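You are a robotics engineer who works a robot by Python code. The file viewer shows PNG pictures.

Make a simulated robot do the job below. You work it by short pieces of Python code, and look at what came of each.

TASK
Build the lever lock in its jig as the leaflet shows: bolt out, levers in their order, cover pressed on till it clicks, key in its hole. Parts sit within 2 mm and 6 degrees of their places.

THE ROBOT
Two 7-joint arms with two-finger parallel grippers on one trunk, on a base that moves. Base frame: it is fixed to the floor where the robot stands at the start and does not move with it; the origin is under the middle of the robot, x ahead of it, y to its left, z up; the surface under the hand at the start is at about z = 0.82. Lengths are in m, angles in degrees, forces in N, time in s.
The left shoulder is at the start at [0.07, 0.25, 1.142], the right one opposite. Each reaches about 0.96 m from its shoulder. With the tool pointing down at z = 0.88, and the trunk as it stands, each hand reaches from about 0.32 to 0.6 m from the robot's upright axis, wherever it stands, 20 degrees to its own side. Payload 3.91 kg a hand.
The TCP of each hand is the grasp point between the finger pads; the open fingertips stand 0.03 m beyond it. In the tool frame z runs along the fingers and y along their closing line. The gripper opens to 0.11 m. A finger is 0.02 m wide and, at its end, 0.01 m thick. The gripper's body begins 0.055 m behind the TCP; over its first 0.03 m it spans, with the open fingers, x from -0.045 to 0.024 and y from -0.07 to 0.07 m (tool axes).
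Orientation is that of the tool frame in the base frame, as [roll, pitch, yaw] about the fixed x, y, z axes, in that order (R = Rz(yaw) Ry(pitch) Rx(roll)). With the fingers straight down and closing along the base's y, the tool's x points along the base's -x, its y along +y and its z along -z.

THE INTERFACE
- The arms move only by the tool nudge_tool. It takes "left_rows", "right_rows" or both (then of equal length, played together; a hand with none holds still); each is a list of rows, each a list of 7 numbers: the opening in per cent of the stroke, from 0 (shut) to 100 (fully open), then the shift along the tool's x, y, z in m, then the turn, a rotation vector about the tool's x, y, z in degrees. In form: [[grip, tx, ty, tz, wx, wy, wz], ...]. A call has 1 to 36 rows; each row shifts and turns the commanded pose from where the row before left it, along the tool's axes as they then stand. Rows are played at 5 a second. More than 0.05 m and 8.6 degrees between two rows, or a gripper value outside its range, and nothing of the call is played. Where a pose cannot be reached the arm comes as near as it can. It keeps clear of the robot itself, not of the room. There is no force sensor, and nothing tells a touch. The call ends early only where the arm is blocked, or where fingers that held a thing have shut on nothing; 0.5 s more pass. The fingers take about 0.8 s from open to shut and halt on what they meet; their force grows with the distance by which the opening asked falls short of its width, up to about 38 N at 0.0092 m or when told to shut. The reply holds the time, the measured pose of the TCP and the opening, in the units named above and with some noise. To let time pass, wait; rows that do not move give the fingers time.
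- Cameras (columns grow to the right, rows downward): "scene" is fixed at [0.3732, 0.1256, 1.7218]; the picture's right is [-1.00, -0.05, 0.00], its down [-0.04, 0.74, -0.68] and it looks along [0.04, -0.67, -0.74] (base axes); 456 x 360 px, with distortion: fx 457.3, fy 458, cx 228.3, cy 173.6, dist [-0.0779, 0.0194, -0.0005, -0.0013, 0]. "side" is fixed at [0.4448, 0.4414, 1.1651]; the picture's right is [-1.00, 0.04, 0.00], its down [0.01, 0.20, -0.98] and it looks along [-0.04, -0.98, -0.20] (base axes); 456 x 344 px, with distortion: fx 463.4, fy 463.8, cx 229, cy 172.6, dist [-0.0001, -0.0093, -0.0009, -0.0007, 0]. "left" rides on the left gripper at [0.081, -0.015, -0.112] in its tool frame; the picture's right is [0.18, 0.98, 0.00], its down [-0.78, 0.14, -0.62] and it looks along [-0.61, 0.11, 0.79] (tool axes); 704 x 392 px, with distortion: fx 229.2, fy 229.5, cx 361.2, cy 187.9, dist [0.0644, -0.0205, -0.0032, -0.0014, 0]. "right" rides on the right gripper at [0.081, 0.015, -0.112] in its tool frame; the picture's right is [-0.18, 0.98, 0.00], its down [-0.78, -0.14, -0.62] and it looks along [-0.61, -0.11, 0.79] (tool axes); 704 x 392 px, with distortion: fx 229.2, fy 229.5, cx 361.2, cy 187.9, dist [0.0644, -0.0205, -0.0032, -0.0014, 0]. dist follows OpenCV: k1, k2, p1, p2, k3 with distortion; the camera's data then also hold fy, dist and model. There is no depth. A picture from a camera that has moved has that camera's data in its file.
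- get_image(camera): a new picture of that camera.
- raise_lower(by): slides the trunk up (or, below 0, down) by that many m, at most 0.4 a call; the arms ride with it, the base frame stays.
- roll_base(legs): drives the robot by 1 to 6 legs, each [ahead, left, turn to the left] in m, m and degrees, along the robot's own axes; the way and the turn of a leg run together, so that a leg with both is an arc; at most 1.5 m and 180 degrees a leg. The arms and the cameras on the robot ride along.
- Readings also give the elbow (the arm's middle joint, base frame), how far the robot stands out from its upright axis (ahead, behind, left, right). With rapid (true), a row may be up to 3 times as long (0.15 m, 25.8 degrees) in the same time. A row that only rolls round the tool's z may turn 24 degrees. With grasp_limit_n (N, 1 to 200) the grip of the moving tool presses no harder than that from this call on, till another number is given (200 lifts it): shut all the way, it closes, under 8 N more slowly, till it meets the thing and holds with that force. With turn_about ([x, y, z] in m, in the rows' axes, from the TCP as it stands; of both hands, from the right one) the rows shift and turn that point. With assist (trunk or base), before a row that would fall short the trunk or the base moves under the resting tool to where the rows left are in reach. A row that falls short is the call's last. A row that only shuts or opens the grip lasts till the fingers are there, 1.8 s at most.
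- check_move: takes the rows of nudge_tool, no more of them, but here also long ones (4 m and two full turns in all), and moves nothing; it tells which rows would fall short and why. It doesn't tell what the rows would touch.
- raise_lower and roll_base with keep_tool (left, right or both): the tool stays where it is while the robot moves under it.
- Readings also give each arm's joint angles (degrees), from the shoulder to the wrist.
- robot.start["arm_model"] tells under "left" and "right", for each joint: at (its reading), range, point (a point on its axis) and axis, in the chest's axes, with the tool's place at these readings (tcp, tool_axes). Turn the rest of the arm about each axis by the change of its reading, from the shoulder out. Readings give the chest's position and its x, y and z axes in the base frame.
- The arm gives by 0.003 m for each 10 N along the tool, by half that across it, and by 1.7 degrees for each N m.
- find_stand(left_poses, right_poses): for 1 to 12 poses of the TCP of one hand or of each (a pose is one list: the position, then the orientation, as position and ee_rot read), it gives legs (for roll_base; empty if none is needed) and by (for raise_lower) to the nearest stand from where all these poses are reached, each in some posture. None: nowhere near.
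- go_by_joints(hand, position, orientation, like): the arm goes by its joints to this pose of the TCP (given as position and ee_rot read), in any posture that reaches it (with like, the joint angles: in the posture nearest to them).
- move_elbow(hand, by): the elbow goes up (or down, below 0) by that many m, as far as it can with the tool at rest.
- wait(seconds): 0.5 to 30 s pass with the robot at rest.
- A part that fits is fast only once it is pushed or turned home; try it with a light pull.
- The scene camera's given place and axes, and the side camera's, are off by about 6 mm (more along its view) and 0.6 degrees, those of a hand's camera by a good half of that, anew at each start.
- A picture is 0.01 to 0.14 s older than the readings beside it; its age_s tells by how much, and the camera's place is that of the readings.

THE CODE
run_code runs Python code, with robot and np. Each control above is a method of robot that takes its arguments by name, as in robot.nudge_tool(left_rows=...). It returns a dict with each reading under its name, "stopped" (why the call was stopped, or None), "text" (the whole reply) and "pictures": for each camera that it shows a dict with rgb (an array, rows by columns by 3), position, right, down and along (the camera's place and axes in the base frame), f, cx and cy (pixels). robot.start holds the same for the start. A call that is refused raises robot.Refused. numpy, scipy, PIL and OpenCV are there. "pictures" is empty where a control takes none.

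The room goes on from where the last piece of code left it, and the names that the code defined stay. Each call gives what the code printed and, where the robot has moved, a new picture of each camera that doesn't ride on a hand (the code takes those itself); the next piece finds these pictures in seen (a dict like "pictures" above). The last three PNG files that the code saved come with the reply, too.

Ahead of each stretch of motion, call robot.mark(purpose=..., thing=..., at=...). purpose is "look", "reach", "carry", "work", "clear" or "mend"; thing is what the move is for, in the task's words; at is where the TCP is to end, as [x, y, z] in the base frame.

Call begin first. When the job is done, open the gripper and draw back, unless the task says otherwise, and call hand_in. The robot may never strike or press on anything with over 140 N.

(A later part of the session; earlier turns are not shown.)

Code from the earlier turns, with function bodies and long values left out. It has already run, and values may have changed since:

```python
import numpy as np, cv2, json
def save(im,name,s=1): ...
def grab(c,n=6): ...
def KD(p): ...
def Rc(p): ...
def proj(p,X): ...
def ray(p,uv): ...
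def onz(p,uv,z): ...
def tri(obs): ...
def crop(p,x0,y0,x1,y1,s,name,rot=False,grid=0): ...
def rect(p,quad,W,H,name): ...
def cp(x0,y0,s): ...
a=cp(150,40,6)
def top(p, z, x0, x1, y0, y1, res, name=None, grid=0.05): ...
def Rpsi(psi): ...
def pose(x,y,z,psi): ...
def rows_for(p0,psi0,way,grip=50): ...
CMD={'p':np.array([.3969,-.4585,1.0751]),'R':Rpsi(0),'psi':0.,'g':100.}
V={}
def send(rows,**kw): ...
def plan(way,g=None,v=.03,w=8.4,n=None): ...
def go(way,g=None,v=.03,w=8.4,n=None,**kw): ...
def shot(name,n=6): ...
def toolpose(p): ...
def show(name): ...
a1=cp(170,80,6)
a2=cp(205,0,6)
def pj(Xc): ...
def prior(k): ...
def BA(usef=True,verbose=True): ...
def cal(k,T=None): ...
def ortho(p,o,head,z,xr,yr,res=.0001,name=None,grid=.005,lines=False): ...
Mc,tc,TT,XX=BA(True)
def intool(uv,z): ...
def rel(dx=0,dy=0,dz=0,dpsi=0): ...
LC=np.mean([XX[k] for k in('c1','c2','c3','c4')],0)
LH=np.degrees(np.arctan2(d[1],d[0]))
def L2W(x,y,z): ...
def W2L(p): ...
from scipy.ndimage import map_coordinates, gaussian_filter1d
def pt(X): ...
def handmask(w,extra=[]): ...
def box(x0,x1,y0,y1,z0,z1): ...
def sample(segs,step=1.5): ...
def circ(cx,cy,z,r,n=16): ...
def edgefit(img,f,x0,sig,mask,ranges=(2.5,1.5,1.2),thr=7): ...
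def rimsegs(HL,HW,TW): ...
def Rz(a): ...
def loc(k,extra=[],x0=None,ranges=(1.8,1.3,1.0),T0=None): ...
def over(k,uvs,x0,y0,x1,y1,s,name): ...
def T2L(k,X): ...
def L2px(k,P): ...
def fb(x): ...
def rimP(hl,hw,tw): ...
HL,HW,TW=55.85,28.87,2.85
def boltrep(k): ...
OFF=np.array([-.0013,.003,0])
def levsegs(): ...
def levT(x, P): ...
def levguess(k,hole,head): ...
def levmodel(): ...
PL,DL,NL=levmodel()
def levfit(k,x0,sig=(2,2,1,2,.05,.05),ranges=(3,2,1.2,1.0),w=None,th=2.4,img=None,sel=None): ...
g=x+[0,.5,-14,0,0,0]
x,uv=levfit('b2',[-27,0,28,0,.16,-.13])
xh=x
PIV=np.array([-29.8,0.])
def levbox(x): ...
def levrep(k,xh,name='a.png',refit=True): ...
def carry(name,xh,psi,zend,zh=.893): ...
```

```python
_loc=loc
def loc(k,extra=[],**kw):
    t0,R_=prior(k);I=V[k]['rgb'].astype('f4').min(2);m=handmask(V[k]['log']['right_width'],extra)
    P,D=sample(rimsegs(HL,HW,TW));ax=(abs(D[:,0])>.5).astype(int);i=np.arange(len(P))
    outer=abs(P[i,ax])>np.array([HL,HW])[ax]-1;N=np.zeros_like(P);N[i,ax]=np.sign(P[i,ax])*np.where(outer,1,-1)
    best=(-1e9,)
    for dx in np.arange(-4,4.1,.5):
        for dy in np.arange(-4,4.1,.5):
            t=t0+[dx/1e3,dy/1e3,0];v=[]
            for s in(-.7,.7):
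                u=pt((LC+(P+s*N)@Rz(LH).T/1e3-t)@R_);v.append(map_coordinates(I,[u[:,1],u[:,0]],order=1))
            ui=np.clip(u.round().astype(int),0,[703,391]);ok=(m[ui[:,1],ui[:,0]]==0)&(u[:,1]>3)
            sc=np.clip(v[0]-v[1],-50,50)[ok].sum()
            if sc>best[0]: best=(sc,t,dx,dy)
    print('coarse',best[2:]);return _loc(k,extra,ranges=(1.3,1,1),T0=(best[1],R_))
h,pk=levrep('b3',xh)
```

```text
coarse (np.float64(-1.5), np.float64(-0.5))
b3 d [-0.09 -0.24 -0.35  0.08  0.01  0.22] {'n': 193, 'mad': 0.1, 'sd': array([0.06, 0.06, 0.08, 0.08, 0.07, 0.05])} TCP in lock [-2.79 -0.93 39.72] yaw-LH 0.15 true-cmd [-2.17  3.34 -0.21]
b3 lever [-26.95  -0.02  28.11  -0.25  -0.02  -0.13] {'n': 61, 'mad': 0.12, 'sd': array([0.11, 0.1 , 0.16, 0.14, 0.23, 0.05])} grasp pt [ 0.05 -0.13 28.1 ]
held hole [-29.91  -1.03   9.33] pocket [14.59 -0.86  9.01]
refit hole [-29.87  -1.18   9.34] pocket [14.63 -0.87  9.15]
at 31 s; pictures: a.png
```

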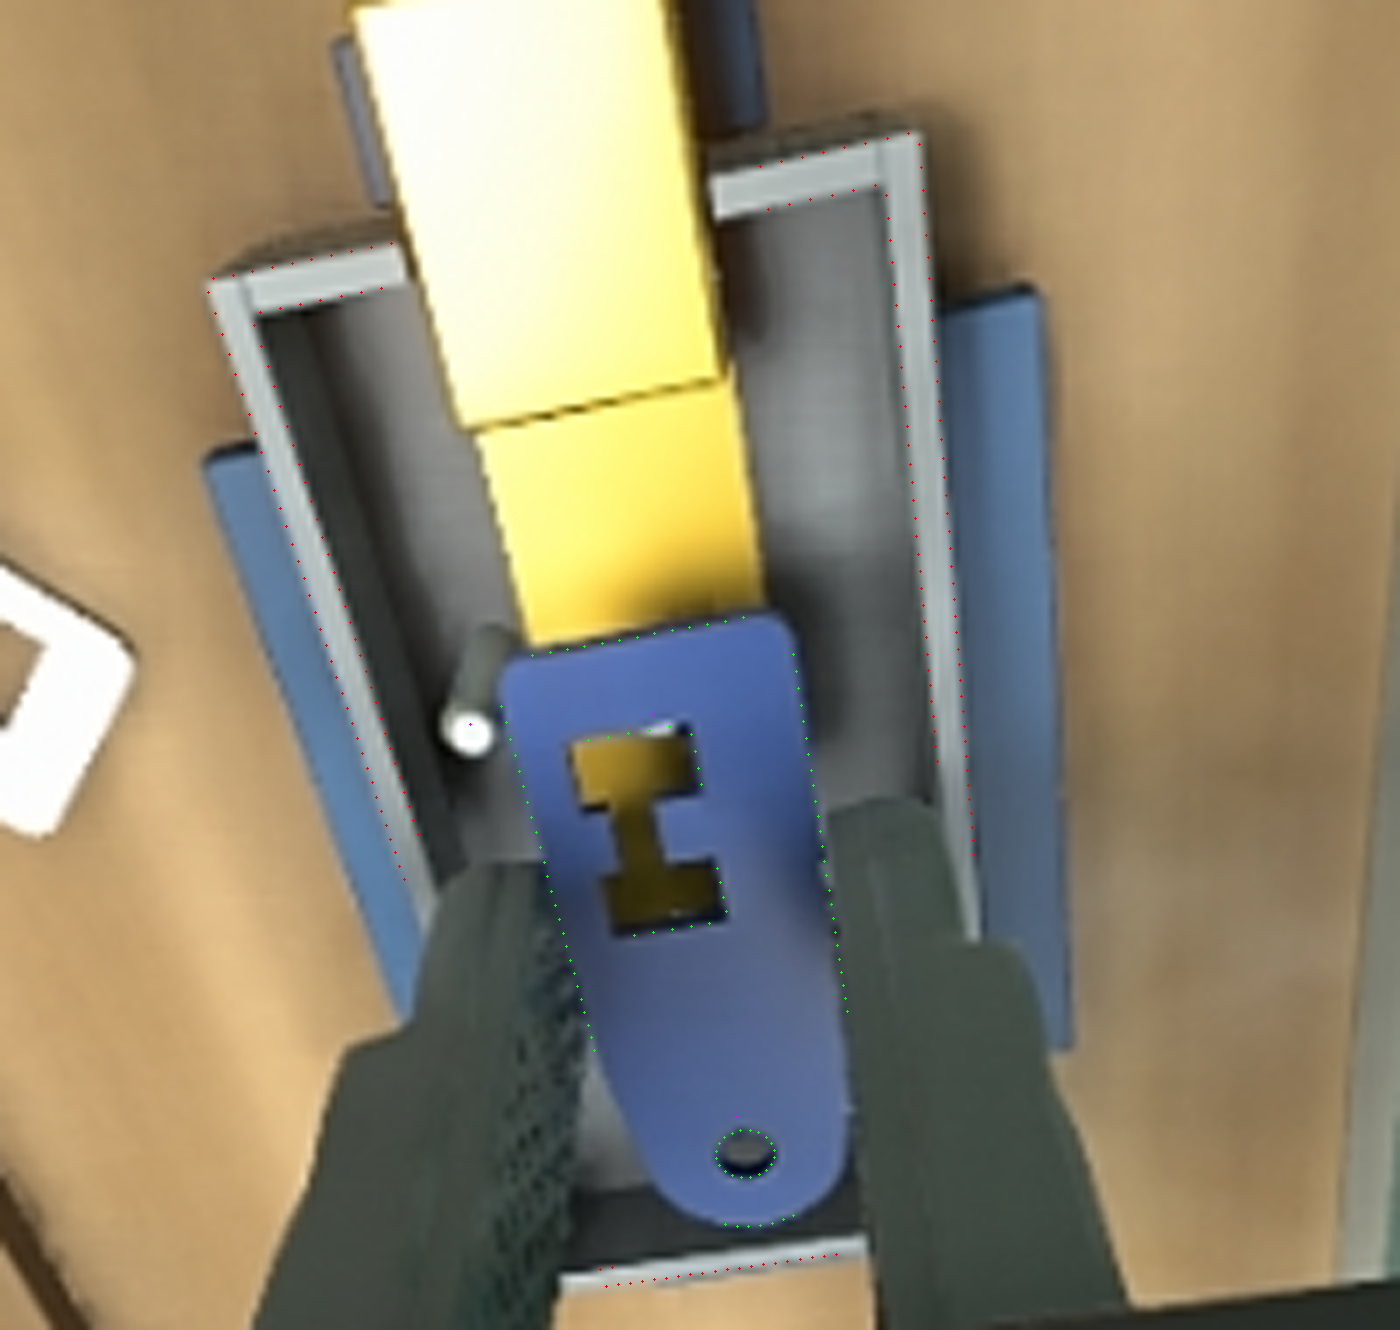

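```python
def relL(dx=0,dy=0,dz=0,dpsi=0):
    q=CMD['p']+Rz(LH)@np.array([dx,dy,dz])/1e3; return (*q,CMD['psi']+dpsi)
r=go([relL(.1,1.05,-3.7)],n=2); shot('b4'); h,pk=levrep('b4',xh)
```

```text
t 31.5 stopped None cmd [ 0.4605 -0.5373  0.8893] -293.48 meas [0.458, -0.534, 0.8897] [179.7, 0.0, -113.3] w 0.0255 q7 118.7
coarse (np.float64(-1.0), np.float64(0.0))
b4 d [-0.19 -0.48  0.02  0.02  0.01  0.15] {'n': 207, 'mad': 0.1, 'sd': array([0.05, 0.05, 0.07, 0.06, 0.07, 0.05])} TCP in lock [-1.79 -0.14 35.93] yaw-LH 0.25 true-cmd [-2.76  2.62 -0.3 ]
b4 lever [-26.89  -0.35  28.04   0.21  -0.06  -0.13] {'n': 57, 'mad': 0.17, 'sd': array([0.12, 0.16, 0.18, 0.22, 0.25, 0.05])} grasp pt [ 0.11 -0.26 28.01]
held hole [-28.87  -0.23   5.5 ] pocket [15.63  0.02  5.24]
refit hole [-28.77  -0.04   5.58] pocket [15.73 -0.01  5.49]
at 31 s; pictures: scene, side, a.png
```

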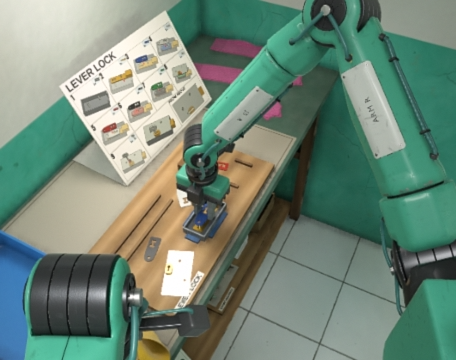

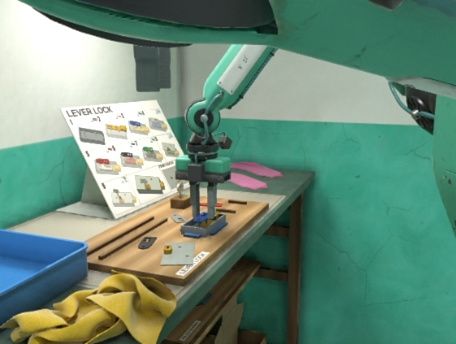

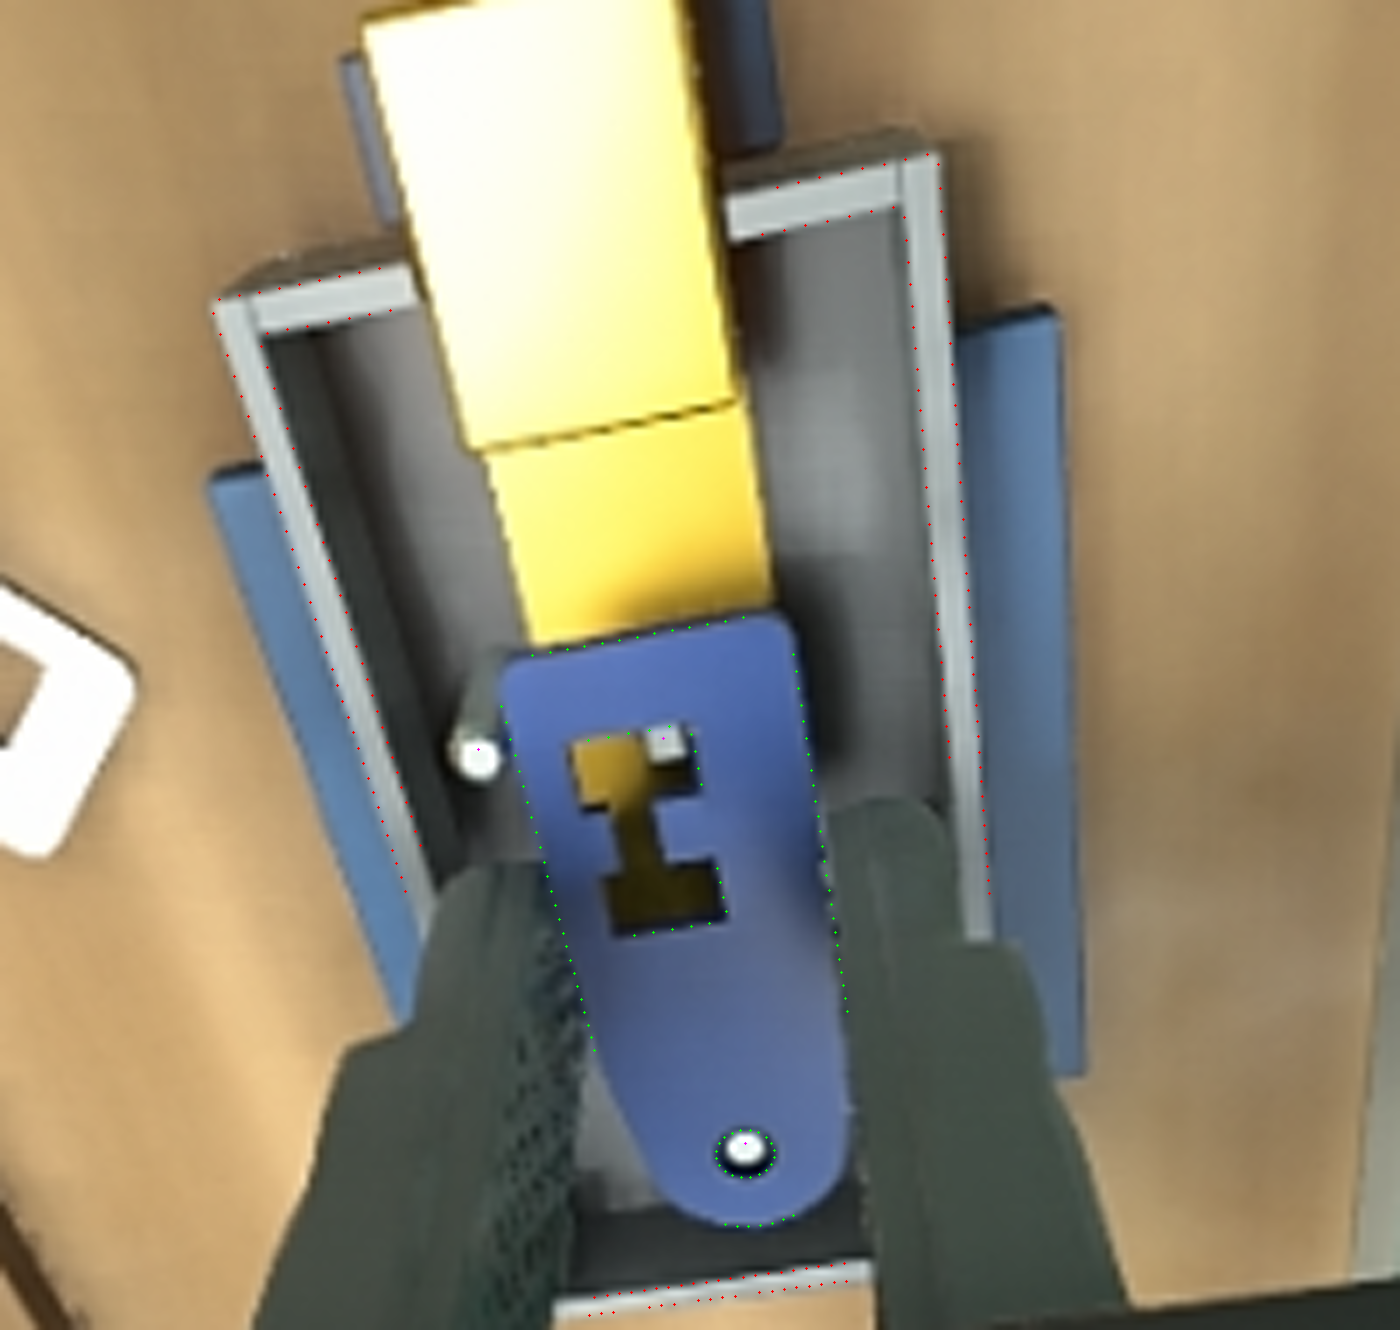

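```python
def steps(ws):
    rows=[];p=CMD['p'].copy();ps=CMD['psi'];R=CMD['R']
    for w in ws:
        rows.append([CMD['g'],*(R.T@(np.array(w[:3])-p)),0,0,-(w[3]-ps)]);R=R@Rz(-(w[3]-ps));p=np.array(w[:3]);ps=w[3]
    return rows
r=send(steps([relL(-.8,.1,-.3),relL(-.8,.1,-2),relL(-.8,.1,-5),relL(-.8,.1,-8.5)])); shot('b5'); h,pk=levrep('b5',xh)
```

```text
t 32.7 stopped None cmd [ 0.4609 -0.5366  0.8808] -293.48 meas [0.4599, -0.5334, 0.881] [179.7, 0.0, -113.3] w 0.0255 q7 119.1
coarse (np.float64(-1.5), np.float64(-1.0))
b5 d [-0.32 -0.03 -0.16 -0.01  0.02  0.17] {'n': 167, 'mad': 0.1, 'sd': array([0.05, 0.04, 0.09, 0.07, 0.07, 0.05])} TCP in lock [-2.47  0.25 26.97] yaw-LH 0.28 true-cmd [-2.54  2.39 -0.76]
b5 lever [-26.99   0.04  27.97  -0.28   0.39  -0.13] {'n': 65, 'mad': 0.13, 'sd': array([0.13, 0.1 , 0.2 , 0.14, 0.28, 0.05])} grasp pt [ 0.   -0.1  28.16]
held hole [-29.55   0.12  -3.45] pocket [14.94  0.39 -3.72]
refit hole [-29.58  -0.09  -3.31] pocket [14.92  0.35 -3.76]
at 33 s; pictures: scene, side, a.png
```

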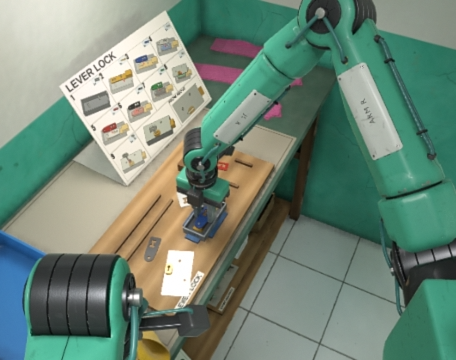

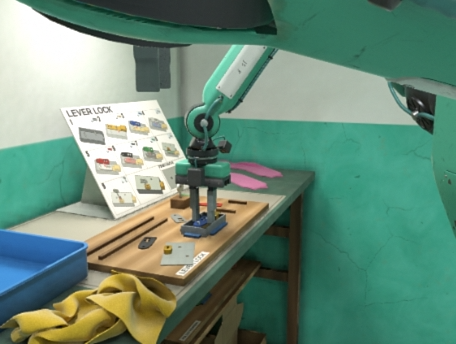

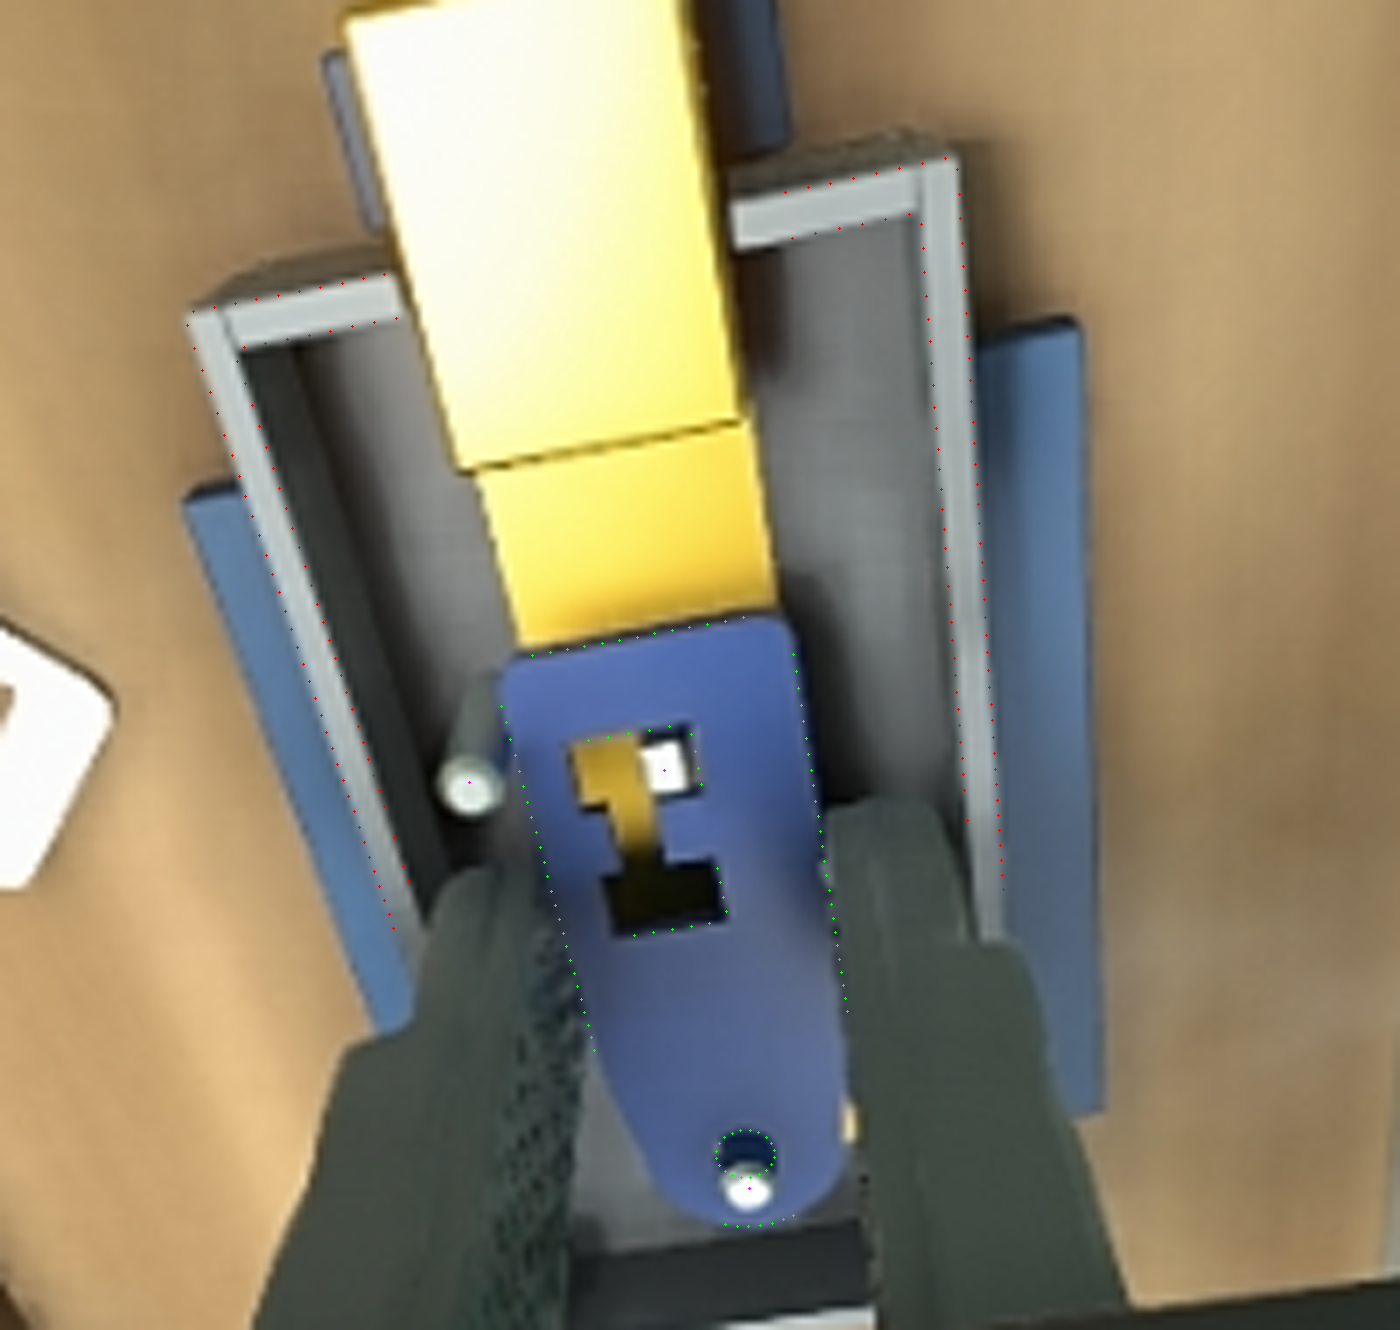

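```python
r=go([relL(-.1,-.15,-9.7)],n=3); shot('b6'); h,pk=levrep('b6',xh)
for k in('v2','v3','v4'):
    g=levguess(k,XX['whiteh'],110);x,uv=levfit(k,g,sig=(2,2,.2,2,.05,.05),th=0,ranges=(1.5,1,1));t,R=TT[k];A=t+levT(x,[[0,0,0],[27,0,0]])@R.T;print(A.round(4),np.degrees(np.arctan2(*(A[1]-A[0])[1::-1])))
```

```text
t 33.7 stopped None cmd [ 0.4608 -0.5365  0.8711] -293.48 meas [0.4582, -0.5346, 0.8712] [179.7, 0.0, -113.3] w 0.0255 q7 119.4
coarse (np.float64(0.0), np.float64(0.5))
b6 d [-0.24 -0.47 -0.3  -0.01  0.02  0.13] {'n': 164, 'mad': 0.1, 'sd': array([0.04, 0.03, 0.09, 0.07, 0.07, 0.05])} TCP in lock [-2.49  0.14 17.56] yaw-LH 0.25 true-cmd [-2.54  2.3  -0.47]
b6 lever [-26.99  -0.36  28.14   0.23   0.07  -0.13] {'n': 65, 'mad': 0.11, 'sd': array([0.1 , 0.1 , 0.16, 0.14, 0.24, 0.05])} grasp pt [ 0.01 -0.25 28.17]
held hole [-29.59   0.04 -12.86] pocket [ 14.91   0.29 -13.14]
refit hole [-29.6    0.23 -12.88] pocket [ 14.9    0.25 -13.1 ]
v2 lever [-71.24  29.05  86.54  -2.65   0.1    0.03] {'n': 108, 'mad': 0.2, 'sd': array([0.26, 0.1 , 0.43, 0.17, 0.06, 0.05])} grasp pt [-44.27  27.8   86.59]
[[ 0.528  -0.6263  0.8378]
 [ 0.5185 -0.601   0.8378]] 110.60196964502187
v3 lever [ 57.37 -51.67 113.21 -38.53  -0.    -0.09] {'n': 73, 'mad': 0.09, 'sd': array([0.06, 0.09, 0.2 , 0.13, 0.05, 0.05])} grasp pt [ 78.49 -68.49 113.21]
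[[ 0.5285 -0.6268  0.8365]
 [ 0.519  -0.6016  0.8365]] 110.70911680183109
v4 lever [-34.32  50.31  55.58 143.78   0.17   0.02] {'n': 45, 'mad': 0.2, 'sd': array([0.23, 0.17, 0.2 , 0.22, 0.05, 0.05])} grasp pt [-56.1   66.26  55.66]
[[ 0.5285 -0.6268  0.8365]
 [ 0.5188 -0.6016  0.8365]] 110.9923436194052
at 34 s; pictures: scene, side, a.png
```

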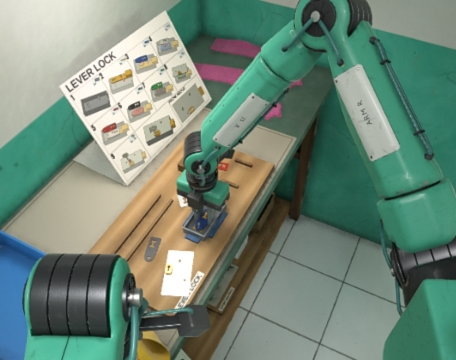

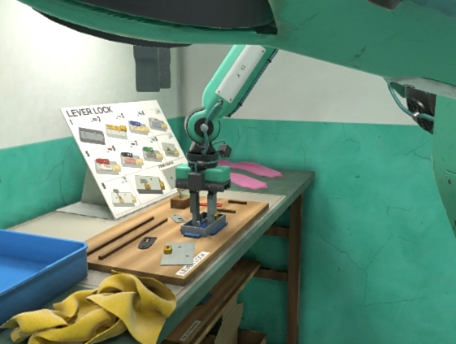

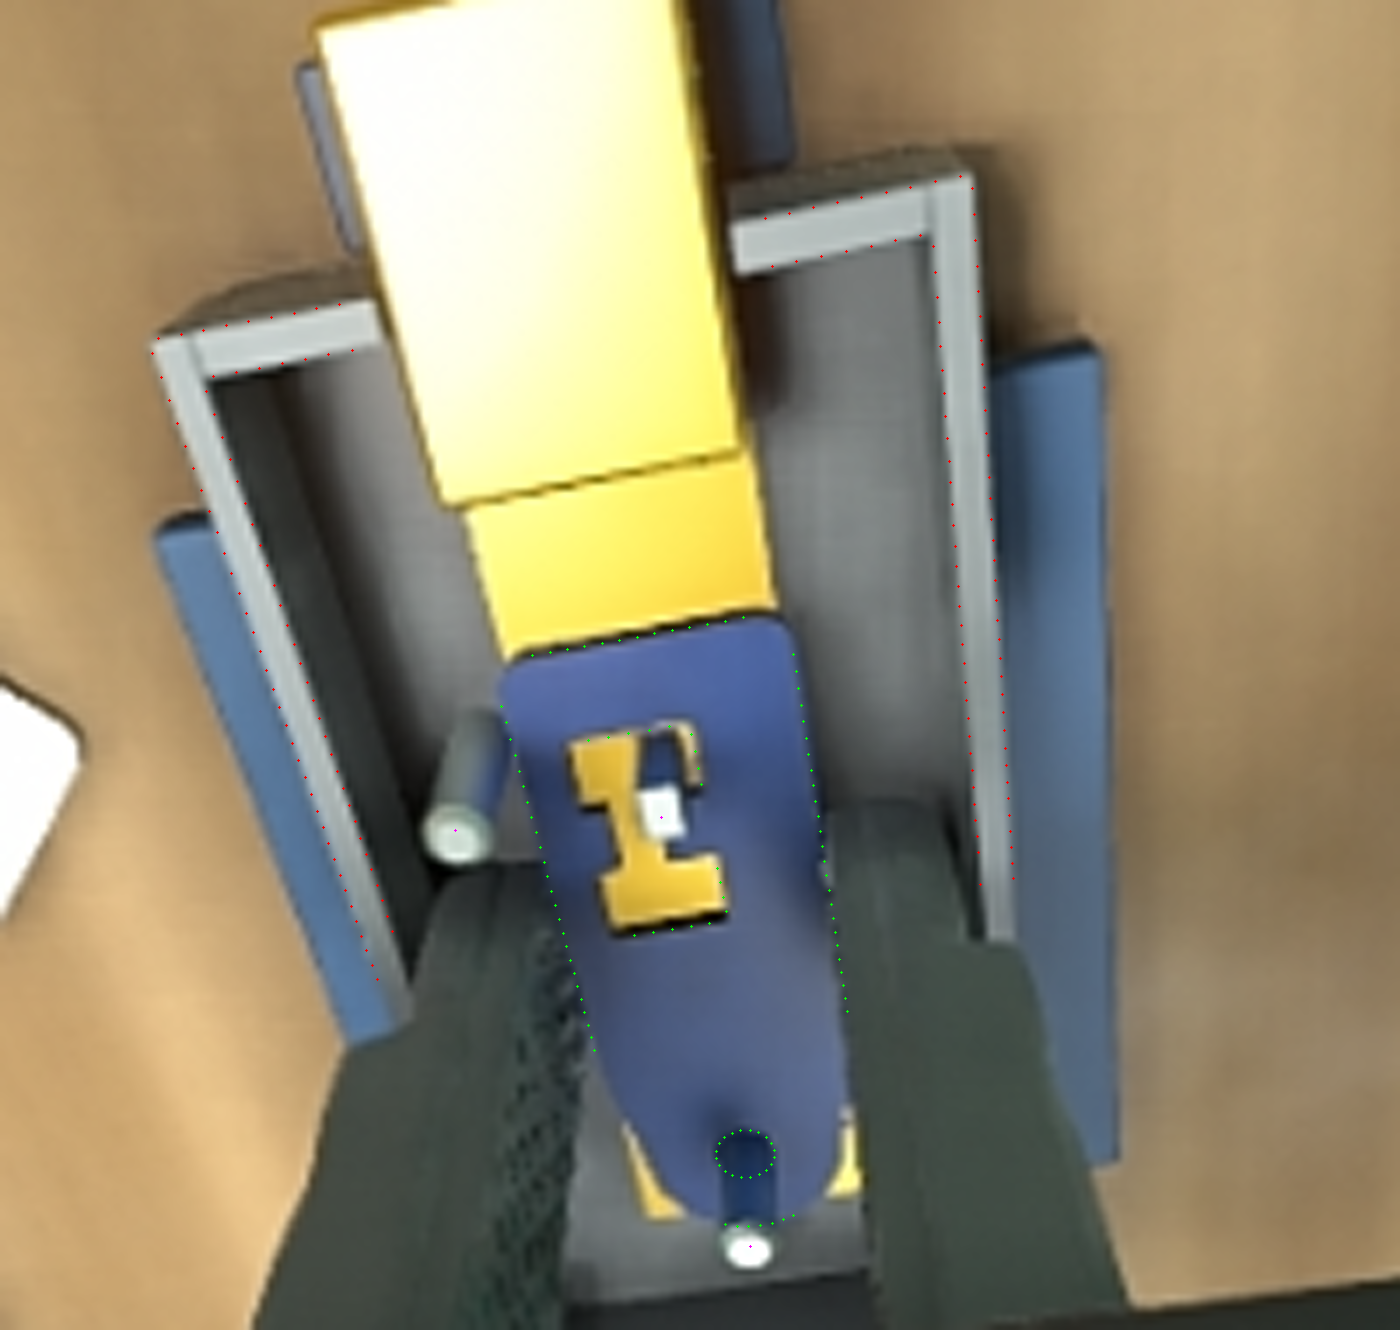

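```python
X=onz(cal('v2'),a2(1306,903),.834)[0];print('rail corner',Rz(110.7).T@(X-[.519,-.6016,0]))
def release_and_reach(prev,name,gp,psi,g=30,zt=.896):
    p=CMD['p'].copy();p0=CMD['psi'];d=psi-p0
    robot.mark(purpose='clear',thing=prev,at=[round(p[0]+OFF[0],4),round(p[1]+OFF[1],4),.894])
    CMD['g']=27.;send([[27,0,0,0,0,0,0]]+steps([(p[0],p[1],p[2]+.008,p0),(p[0],p[1],.894,p0)]))
    shot(prev[:3]+'_set',3)
    robot.mark(purpose='reach',thing=name,at=[gp[0],gp[1],.8645])
    t=np.array([gp[0],gp[1],.878])-OFF;q1=p+(t-p)*.2;q=p+(t-p)*.9
    return go([(q1[0],q1[1],zt+.003,p0+d*.2),(q[0],q[1],zt,p0+d*.92),(*t,psi)],g=g,v=.025)
OFF=np.array([-.002,.0023,-.0003])
r=release_and_reach('blue lever','white lever',(.519,-.6016),-249.3); shot('w0')
g=levguess('w0',XX['whiteh'],110.7);print(g.round(2));x,uv=levfit('w0',g,th=0)
over('w0',[uv],270,60,450,210,8,'a.png');crop(V['blu_set'],260,20,460,210,5,'b.png')
```

```text
rail corner [ 0.00189191 -0.02582933  0.834     ]
t 35.4 stopped None cmd [ 0.4608 -0.5365  0.894 ] -293.48 meas [0.458, -0.5347, 0.8942] [179.8, -0.2, -113.3] w 0.0294 q7 118.8
t 37.6 stopped None cmd [ 0.521  -0.6039  0.8783] -249.3 meas [0.5178, -0.601, 0.8787] [-179.9, -0.1, -69.5] w 0.0323 q7 70.1
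[ 27.75  -0.26  41.59 179.83   0.15   0.02]
w0 lever [ 27.03  -0.65  40.54 179.89   0.17   0.02] {'n': 108, 'mad': 0.2, 'sd': array([0.11, 0.06, 0.24, 0.12, 0.06, 0.05])} grasp pt [ 0.03 -0.59 40.62]
at 38 s; pictures: scene, side, a.png, b.png
```

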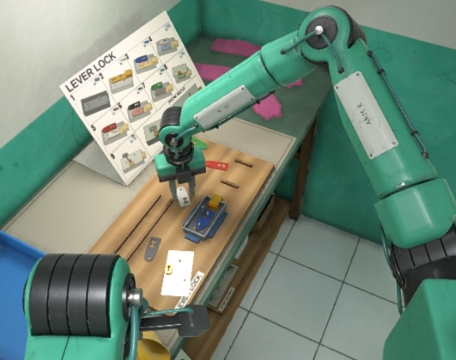

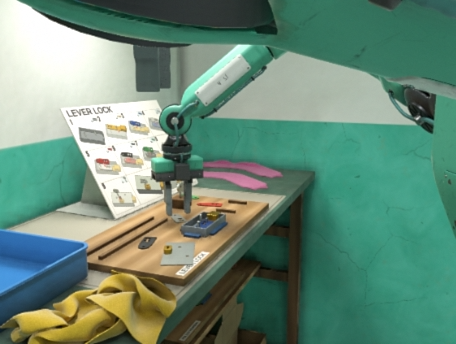

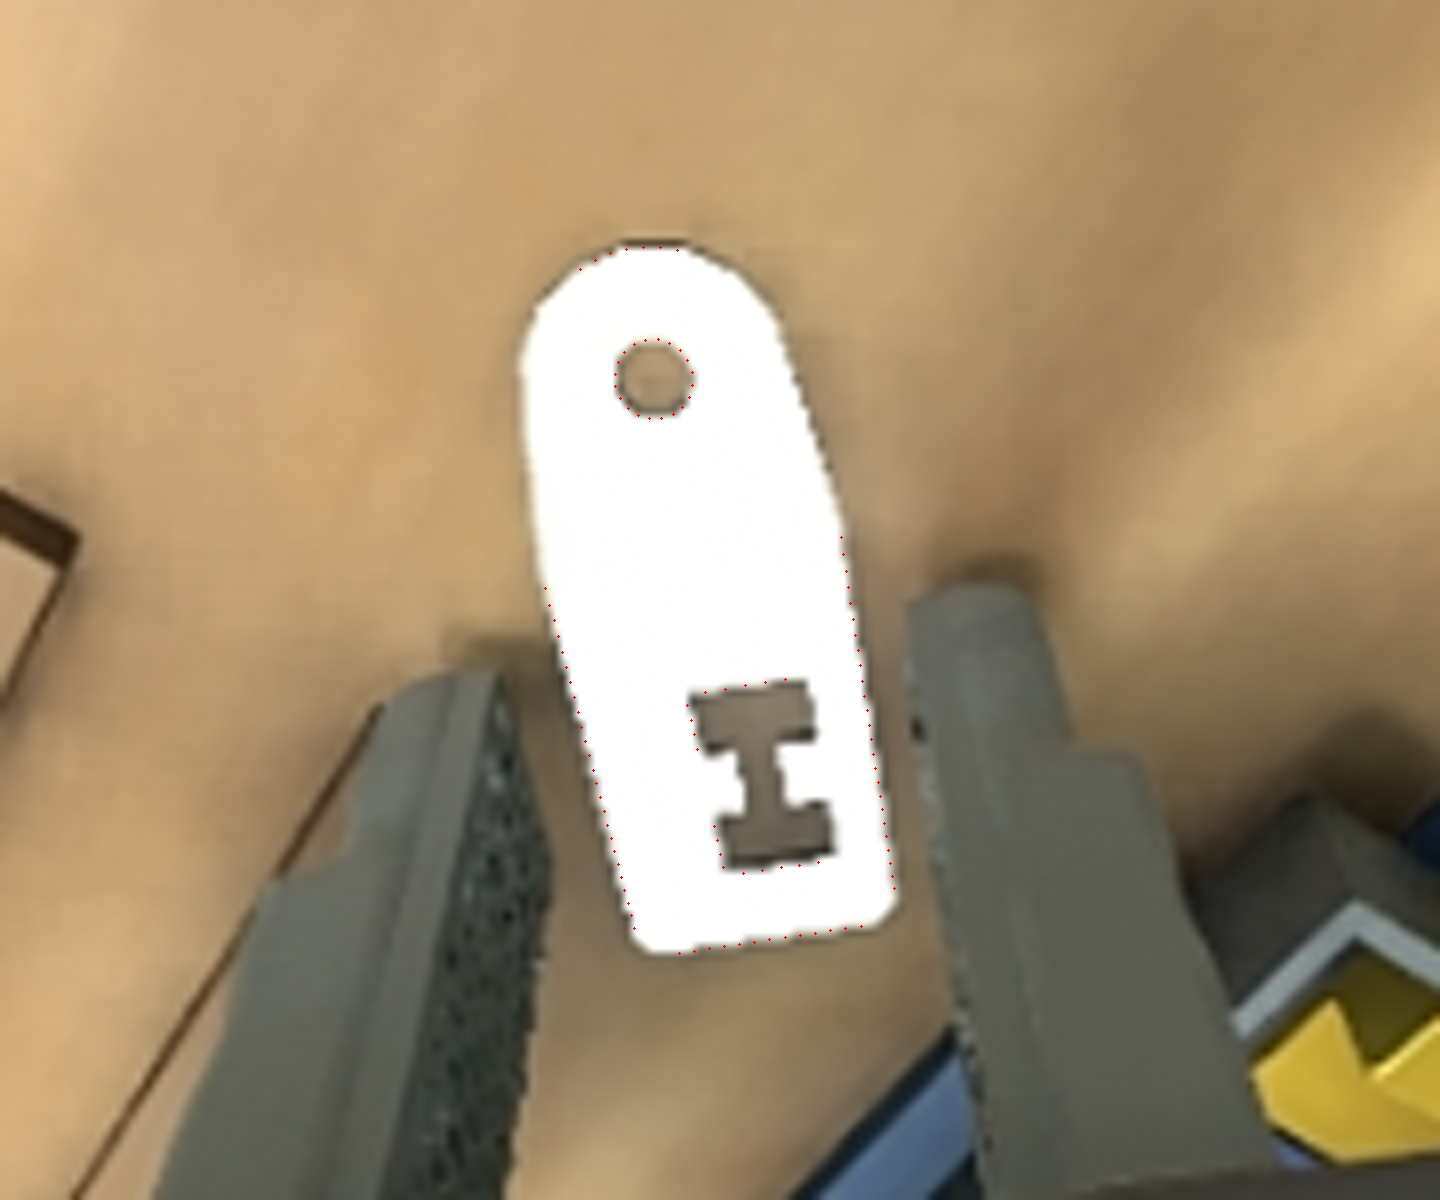

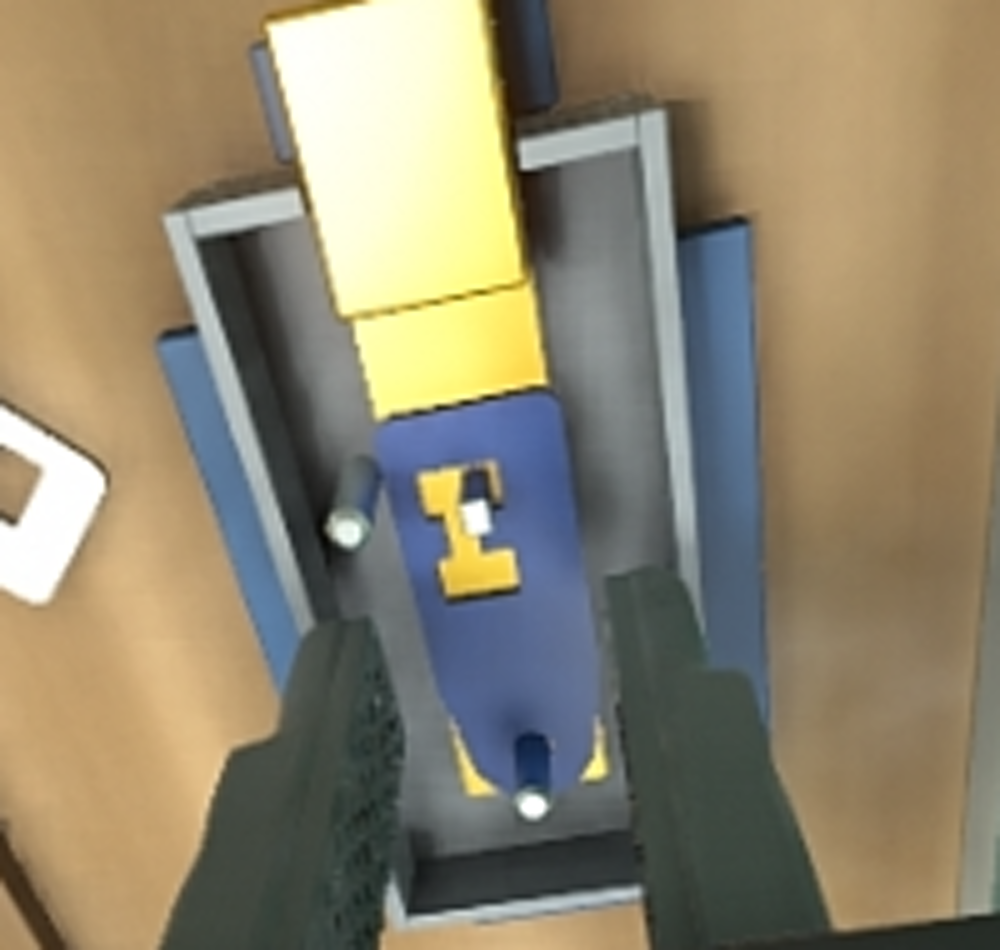

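```python
def down_and_grip(k,x,dx,dy,dz,dpsi=0,th=2.4,img=None):
    go([rel(dx,dy,dz*.4,dpsi),rel(dx,dy,dz,dpsi)],n=4);shot(k+'1')
    g=x+[-dx,-dy,0,dpsi,0,0];g[2]=28;x1,uv=levfit(k+'1',g,th=th);gp=levT(x1,[27,0,0])[0]*1e3
    if not(abs(gp[1])<3 and gp[2]<28.7): over(k+'1',[uv],270,60,450,210,8,'a.png');print('NOT GRIPPED');return None
    send([[26,0,np.clip(gp[1],-.7,.7)/1e3,-.0004,0,0,0],[0,0,0,0,0,0,0]]);shot(k+'2')
    g=x1.copy();g[1]=-.2;g[3]=round(g[3]/180)*180;x2,uv=levfit(k+'2',g,th=th,ranges=(2,1.2,1));over(k+'2',[uv],270,60,450,210,8,'b.png');return x2
xh=down_and_grip('w',x,0,.6,14.0,th=0)
```

```text
t 38.7 stopped None cmd [ 0.5204 -0.6041  0.8643] -249.3 meas [0.5183, -0.6013, 0.8729] [-179.2, 0.1, -69.6] w 0.032 q7 69.9
w1 lever [ 27.11   0.32  34.51 179.99   0.18   0.01] {'n': 108, 'mad': 0.16, 'sd': array([0.11, 0.06, 0.24, 0.11, 0.05, 0.05])} grasp pt [ 0.11  0.33 34.6 ]
NOT GRIPPED
at 39 s; pictures: scene, side, a.png
```

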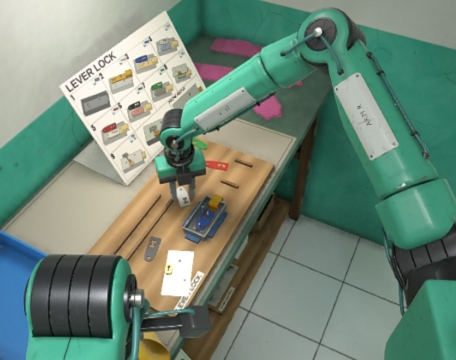

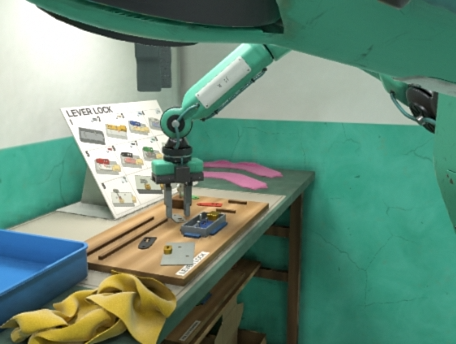

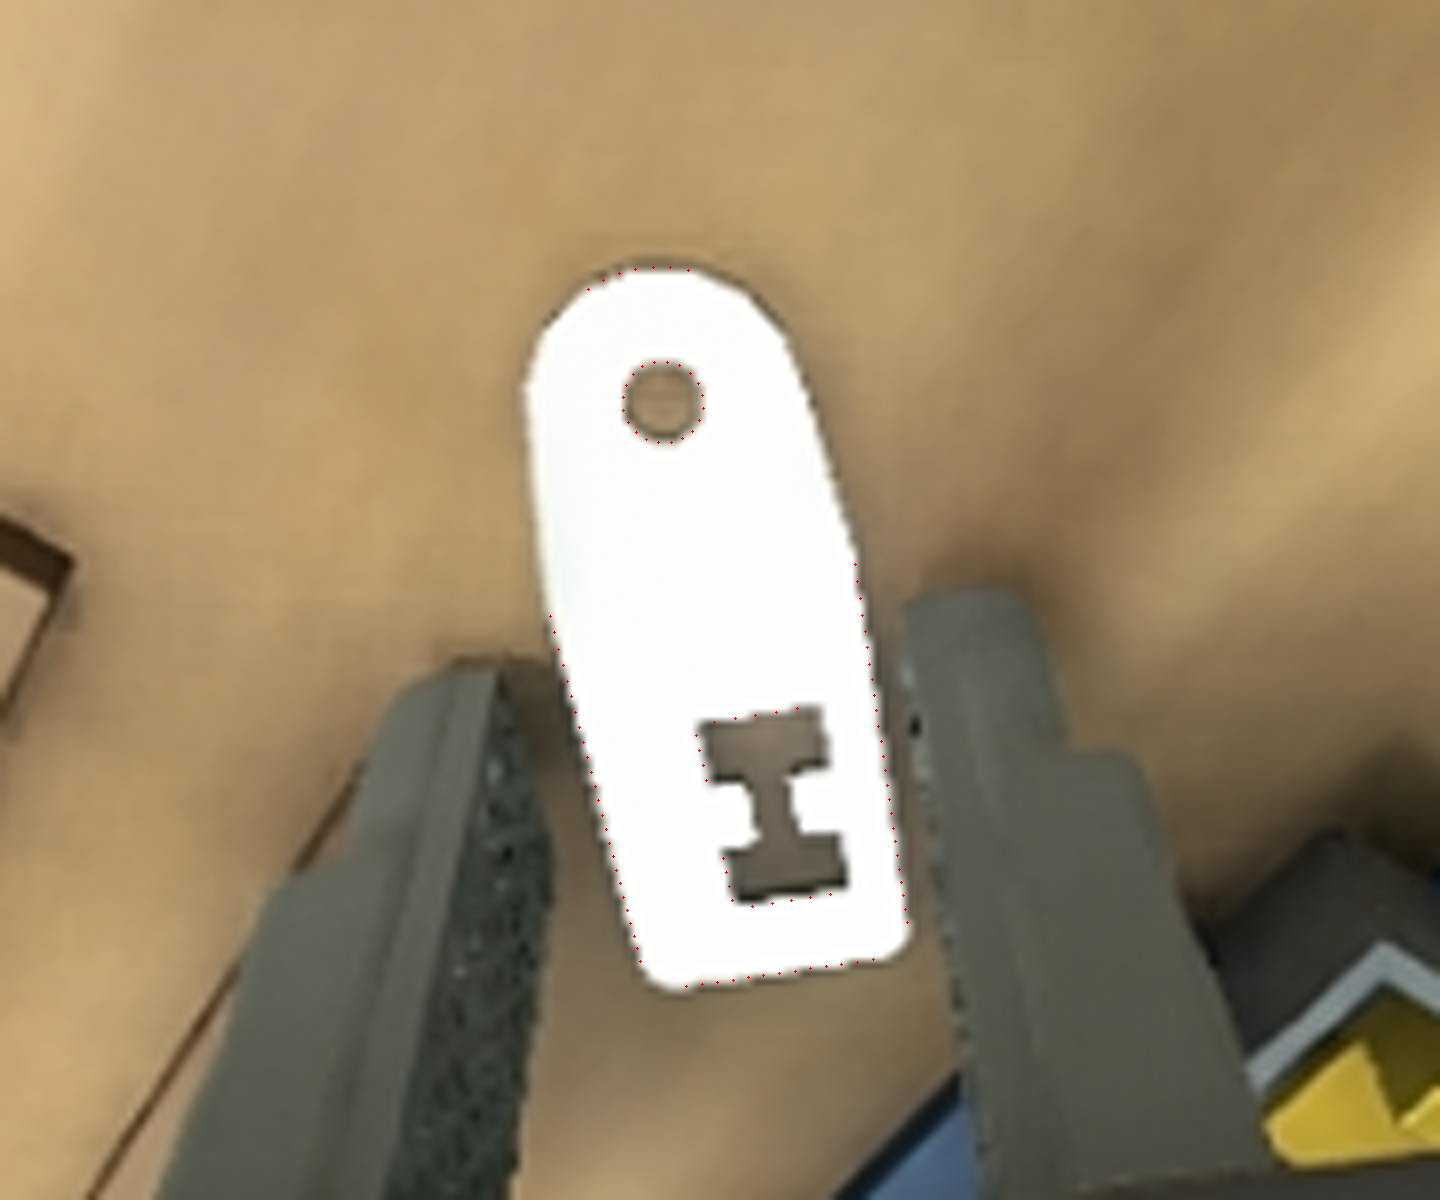

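```python
robot.mark(purpose='mend',thing='white lever',at=[.517,-.6024,.8645])
r=go([rel(0,0,-9.5),rel(0,1.6,-10)],n=3);shot('w1b')
x,uv=levfit('w1b',[27,-2,37,180,.17,0],th=0)
over('w1b',[uv],270,60,450,210,8,'a.png')
X,e=tri([(cal('v2'),a2(1306,903)),(cal('v1'),a1(1149,710)),(cal('v0'),a(926,822))]);print('rail corner',X,e,Rz(110.7).T@(X-[.519,-.6016,0]))
```

```text
t 39.8 stopped None cmd [ 0.5189 -0.6047  0.8743] -249.3 meas [0.5159, -0.6034, 0.8761] [-179.9, 0.0, -69.6] w 0.0324 q7 70.0
w1b lever [ 26.94  -2.42  37.22 179.78   0.18  -0.01] {'n': 108, 'mad': 0.2, 'sd': array([0.12, 0.07, 0.25, 0.12, 0.05, 0.05])} grasp pt [-0.06 -2.32 37.31]
rail corner [ 0.5429531  -0.59064985  0.8328671 ] [array([ 0.2, -0.6]), array([-0.2,  0.3]), array([-0. , -0.1])] [ 0.00177643 -0.02627739  0.8328671 ]
at 40 s; pictures: scene, side, a.png
```

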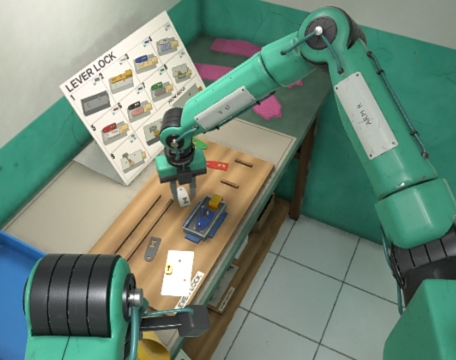

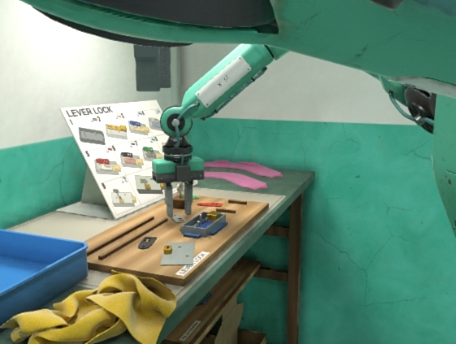

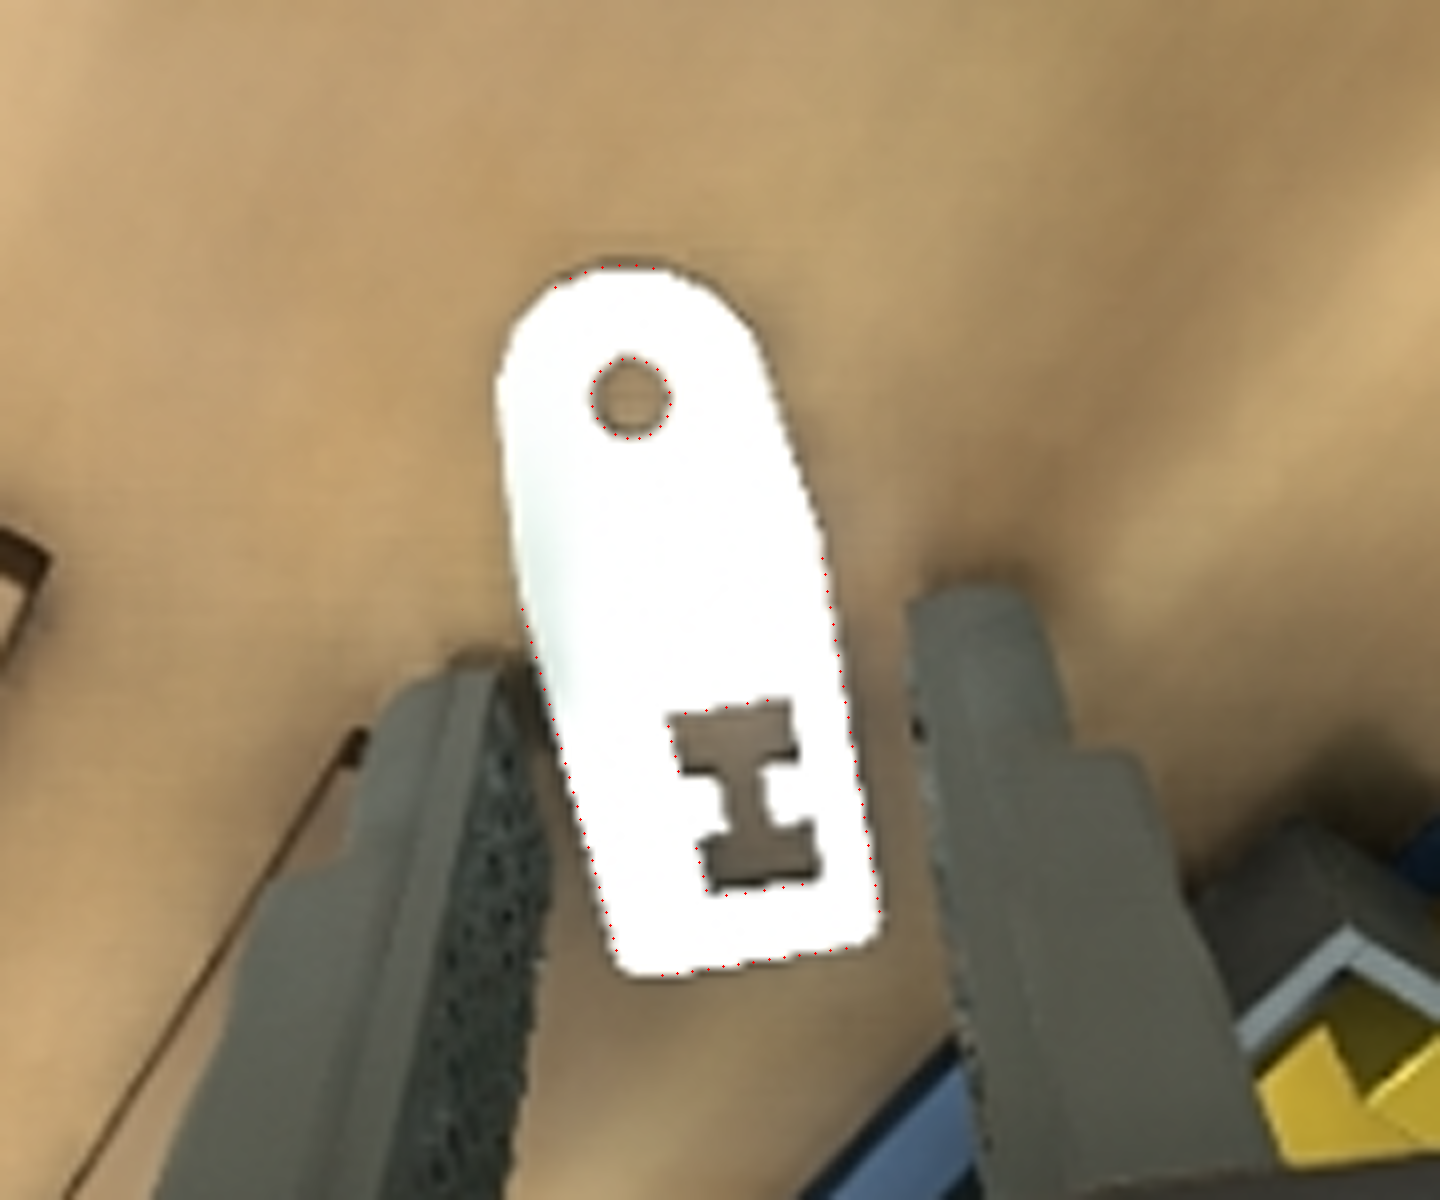

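```python
robot.mark(purpose='reach',thing='white lever',at=[.517,-.6024,.8645])
r=go([rel(0,.1,5.8)],n=2);shot('w1c');x,uv=levfit('w1c',[27,-2.3,32,180,.17,0],th=0)
if x[2]<32.5 and x[1]>-2.9: xh=down_and_grip('w',x,0,-.1,4.6,th=0)
else: over('w1c',[uv],270,60,450,210,8,'a.png')
```

```text
t 40.5 stopped None cmd [ 0.5188 -0.6047  0.8685] -249.3 meas [0.5174, -0.6035, 0.8692] [-179.9, 0.0, -69.6] w 0.0324 q7 70.0
w1c lever [ 26.42  -2.29  31.2  179.81   0.18  -0.  ] {'n': 92, 'mad': 0.11, 'sd': array([0.11, 0.06, 0.23, 0.12, 0.05, 0.05])} grasp pt [-0.58 -2.2  31.29]
t 41.5 stopped None cmd [ 0.5189 -0.6047  0.8639] -249.3 meas [0.5181, -0.6014, 0.8651] [-179.9, 0.0, -69.6] w 0.0325 q7 69.9
w1 lever [ 25.92  -1.14  27.23 179.82   0.19  -0.01] {'n': 95, 'mad': 0.2, 'sd': array([0.11, 0.07, 0.24, 0.12, 0.05, 0.05])} grasp pt [-1.07 -1.06 27.32]
t 42.7 stopped None cmd [ 0.5196 -0.6044  0.8643] -249.3 meas [0.519, -0.6024, 0.8652] [180.0, 0.1, -69.6] w 0.026 q7 69.9
w2 lever [ 26.14  -0.17  27.57 179.85   0.19  -0.02] {'n': 64, 'mad': 0.2, 'sd': array([0.12, 0.07, 0.26, 0.16, 0.05, 0.05])} grasp pt [-0.86 -0.09 27.66]
at 43 s; pictures: scene, side, b.png
```

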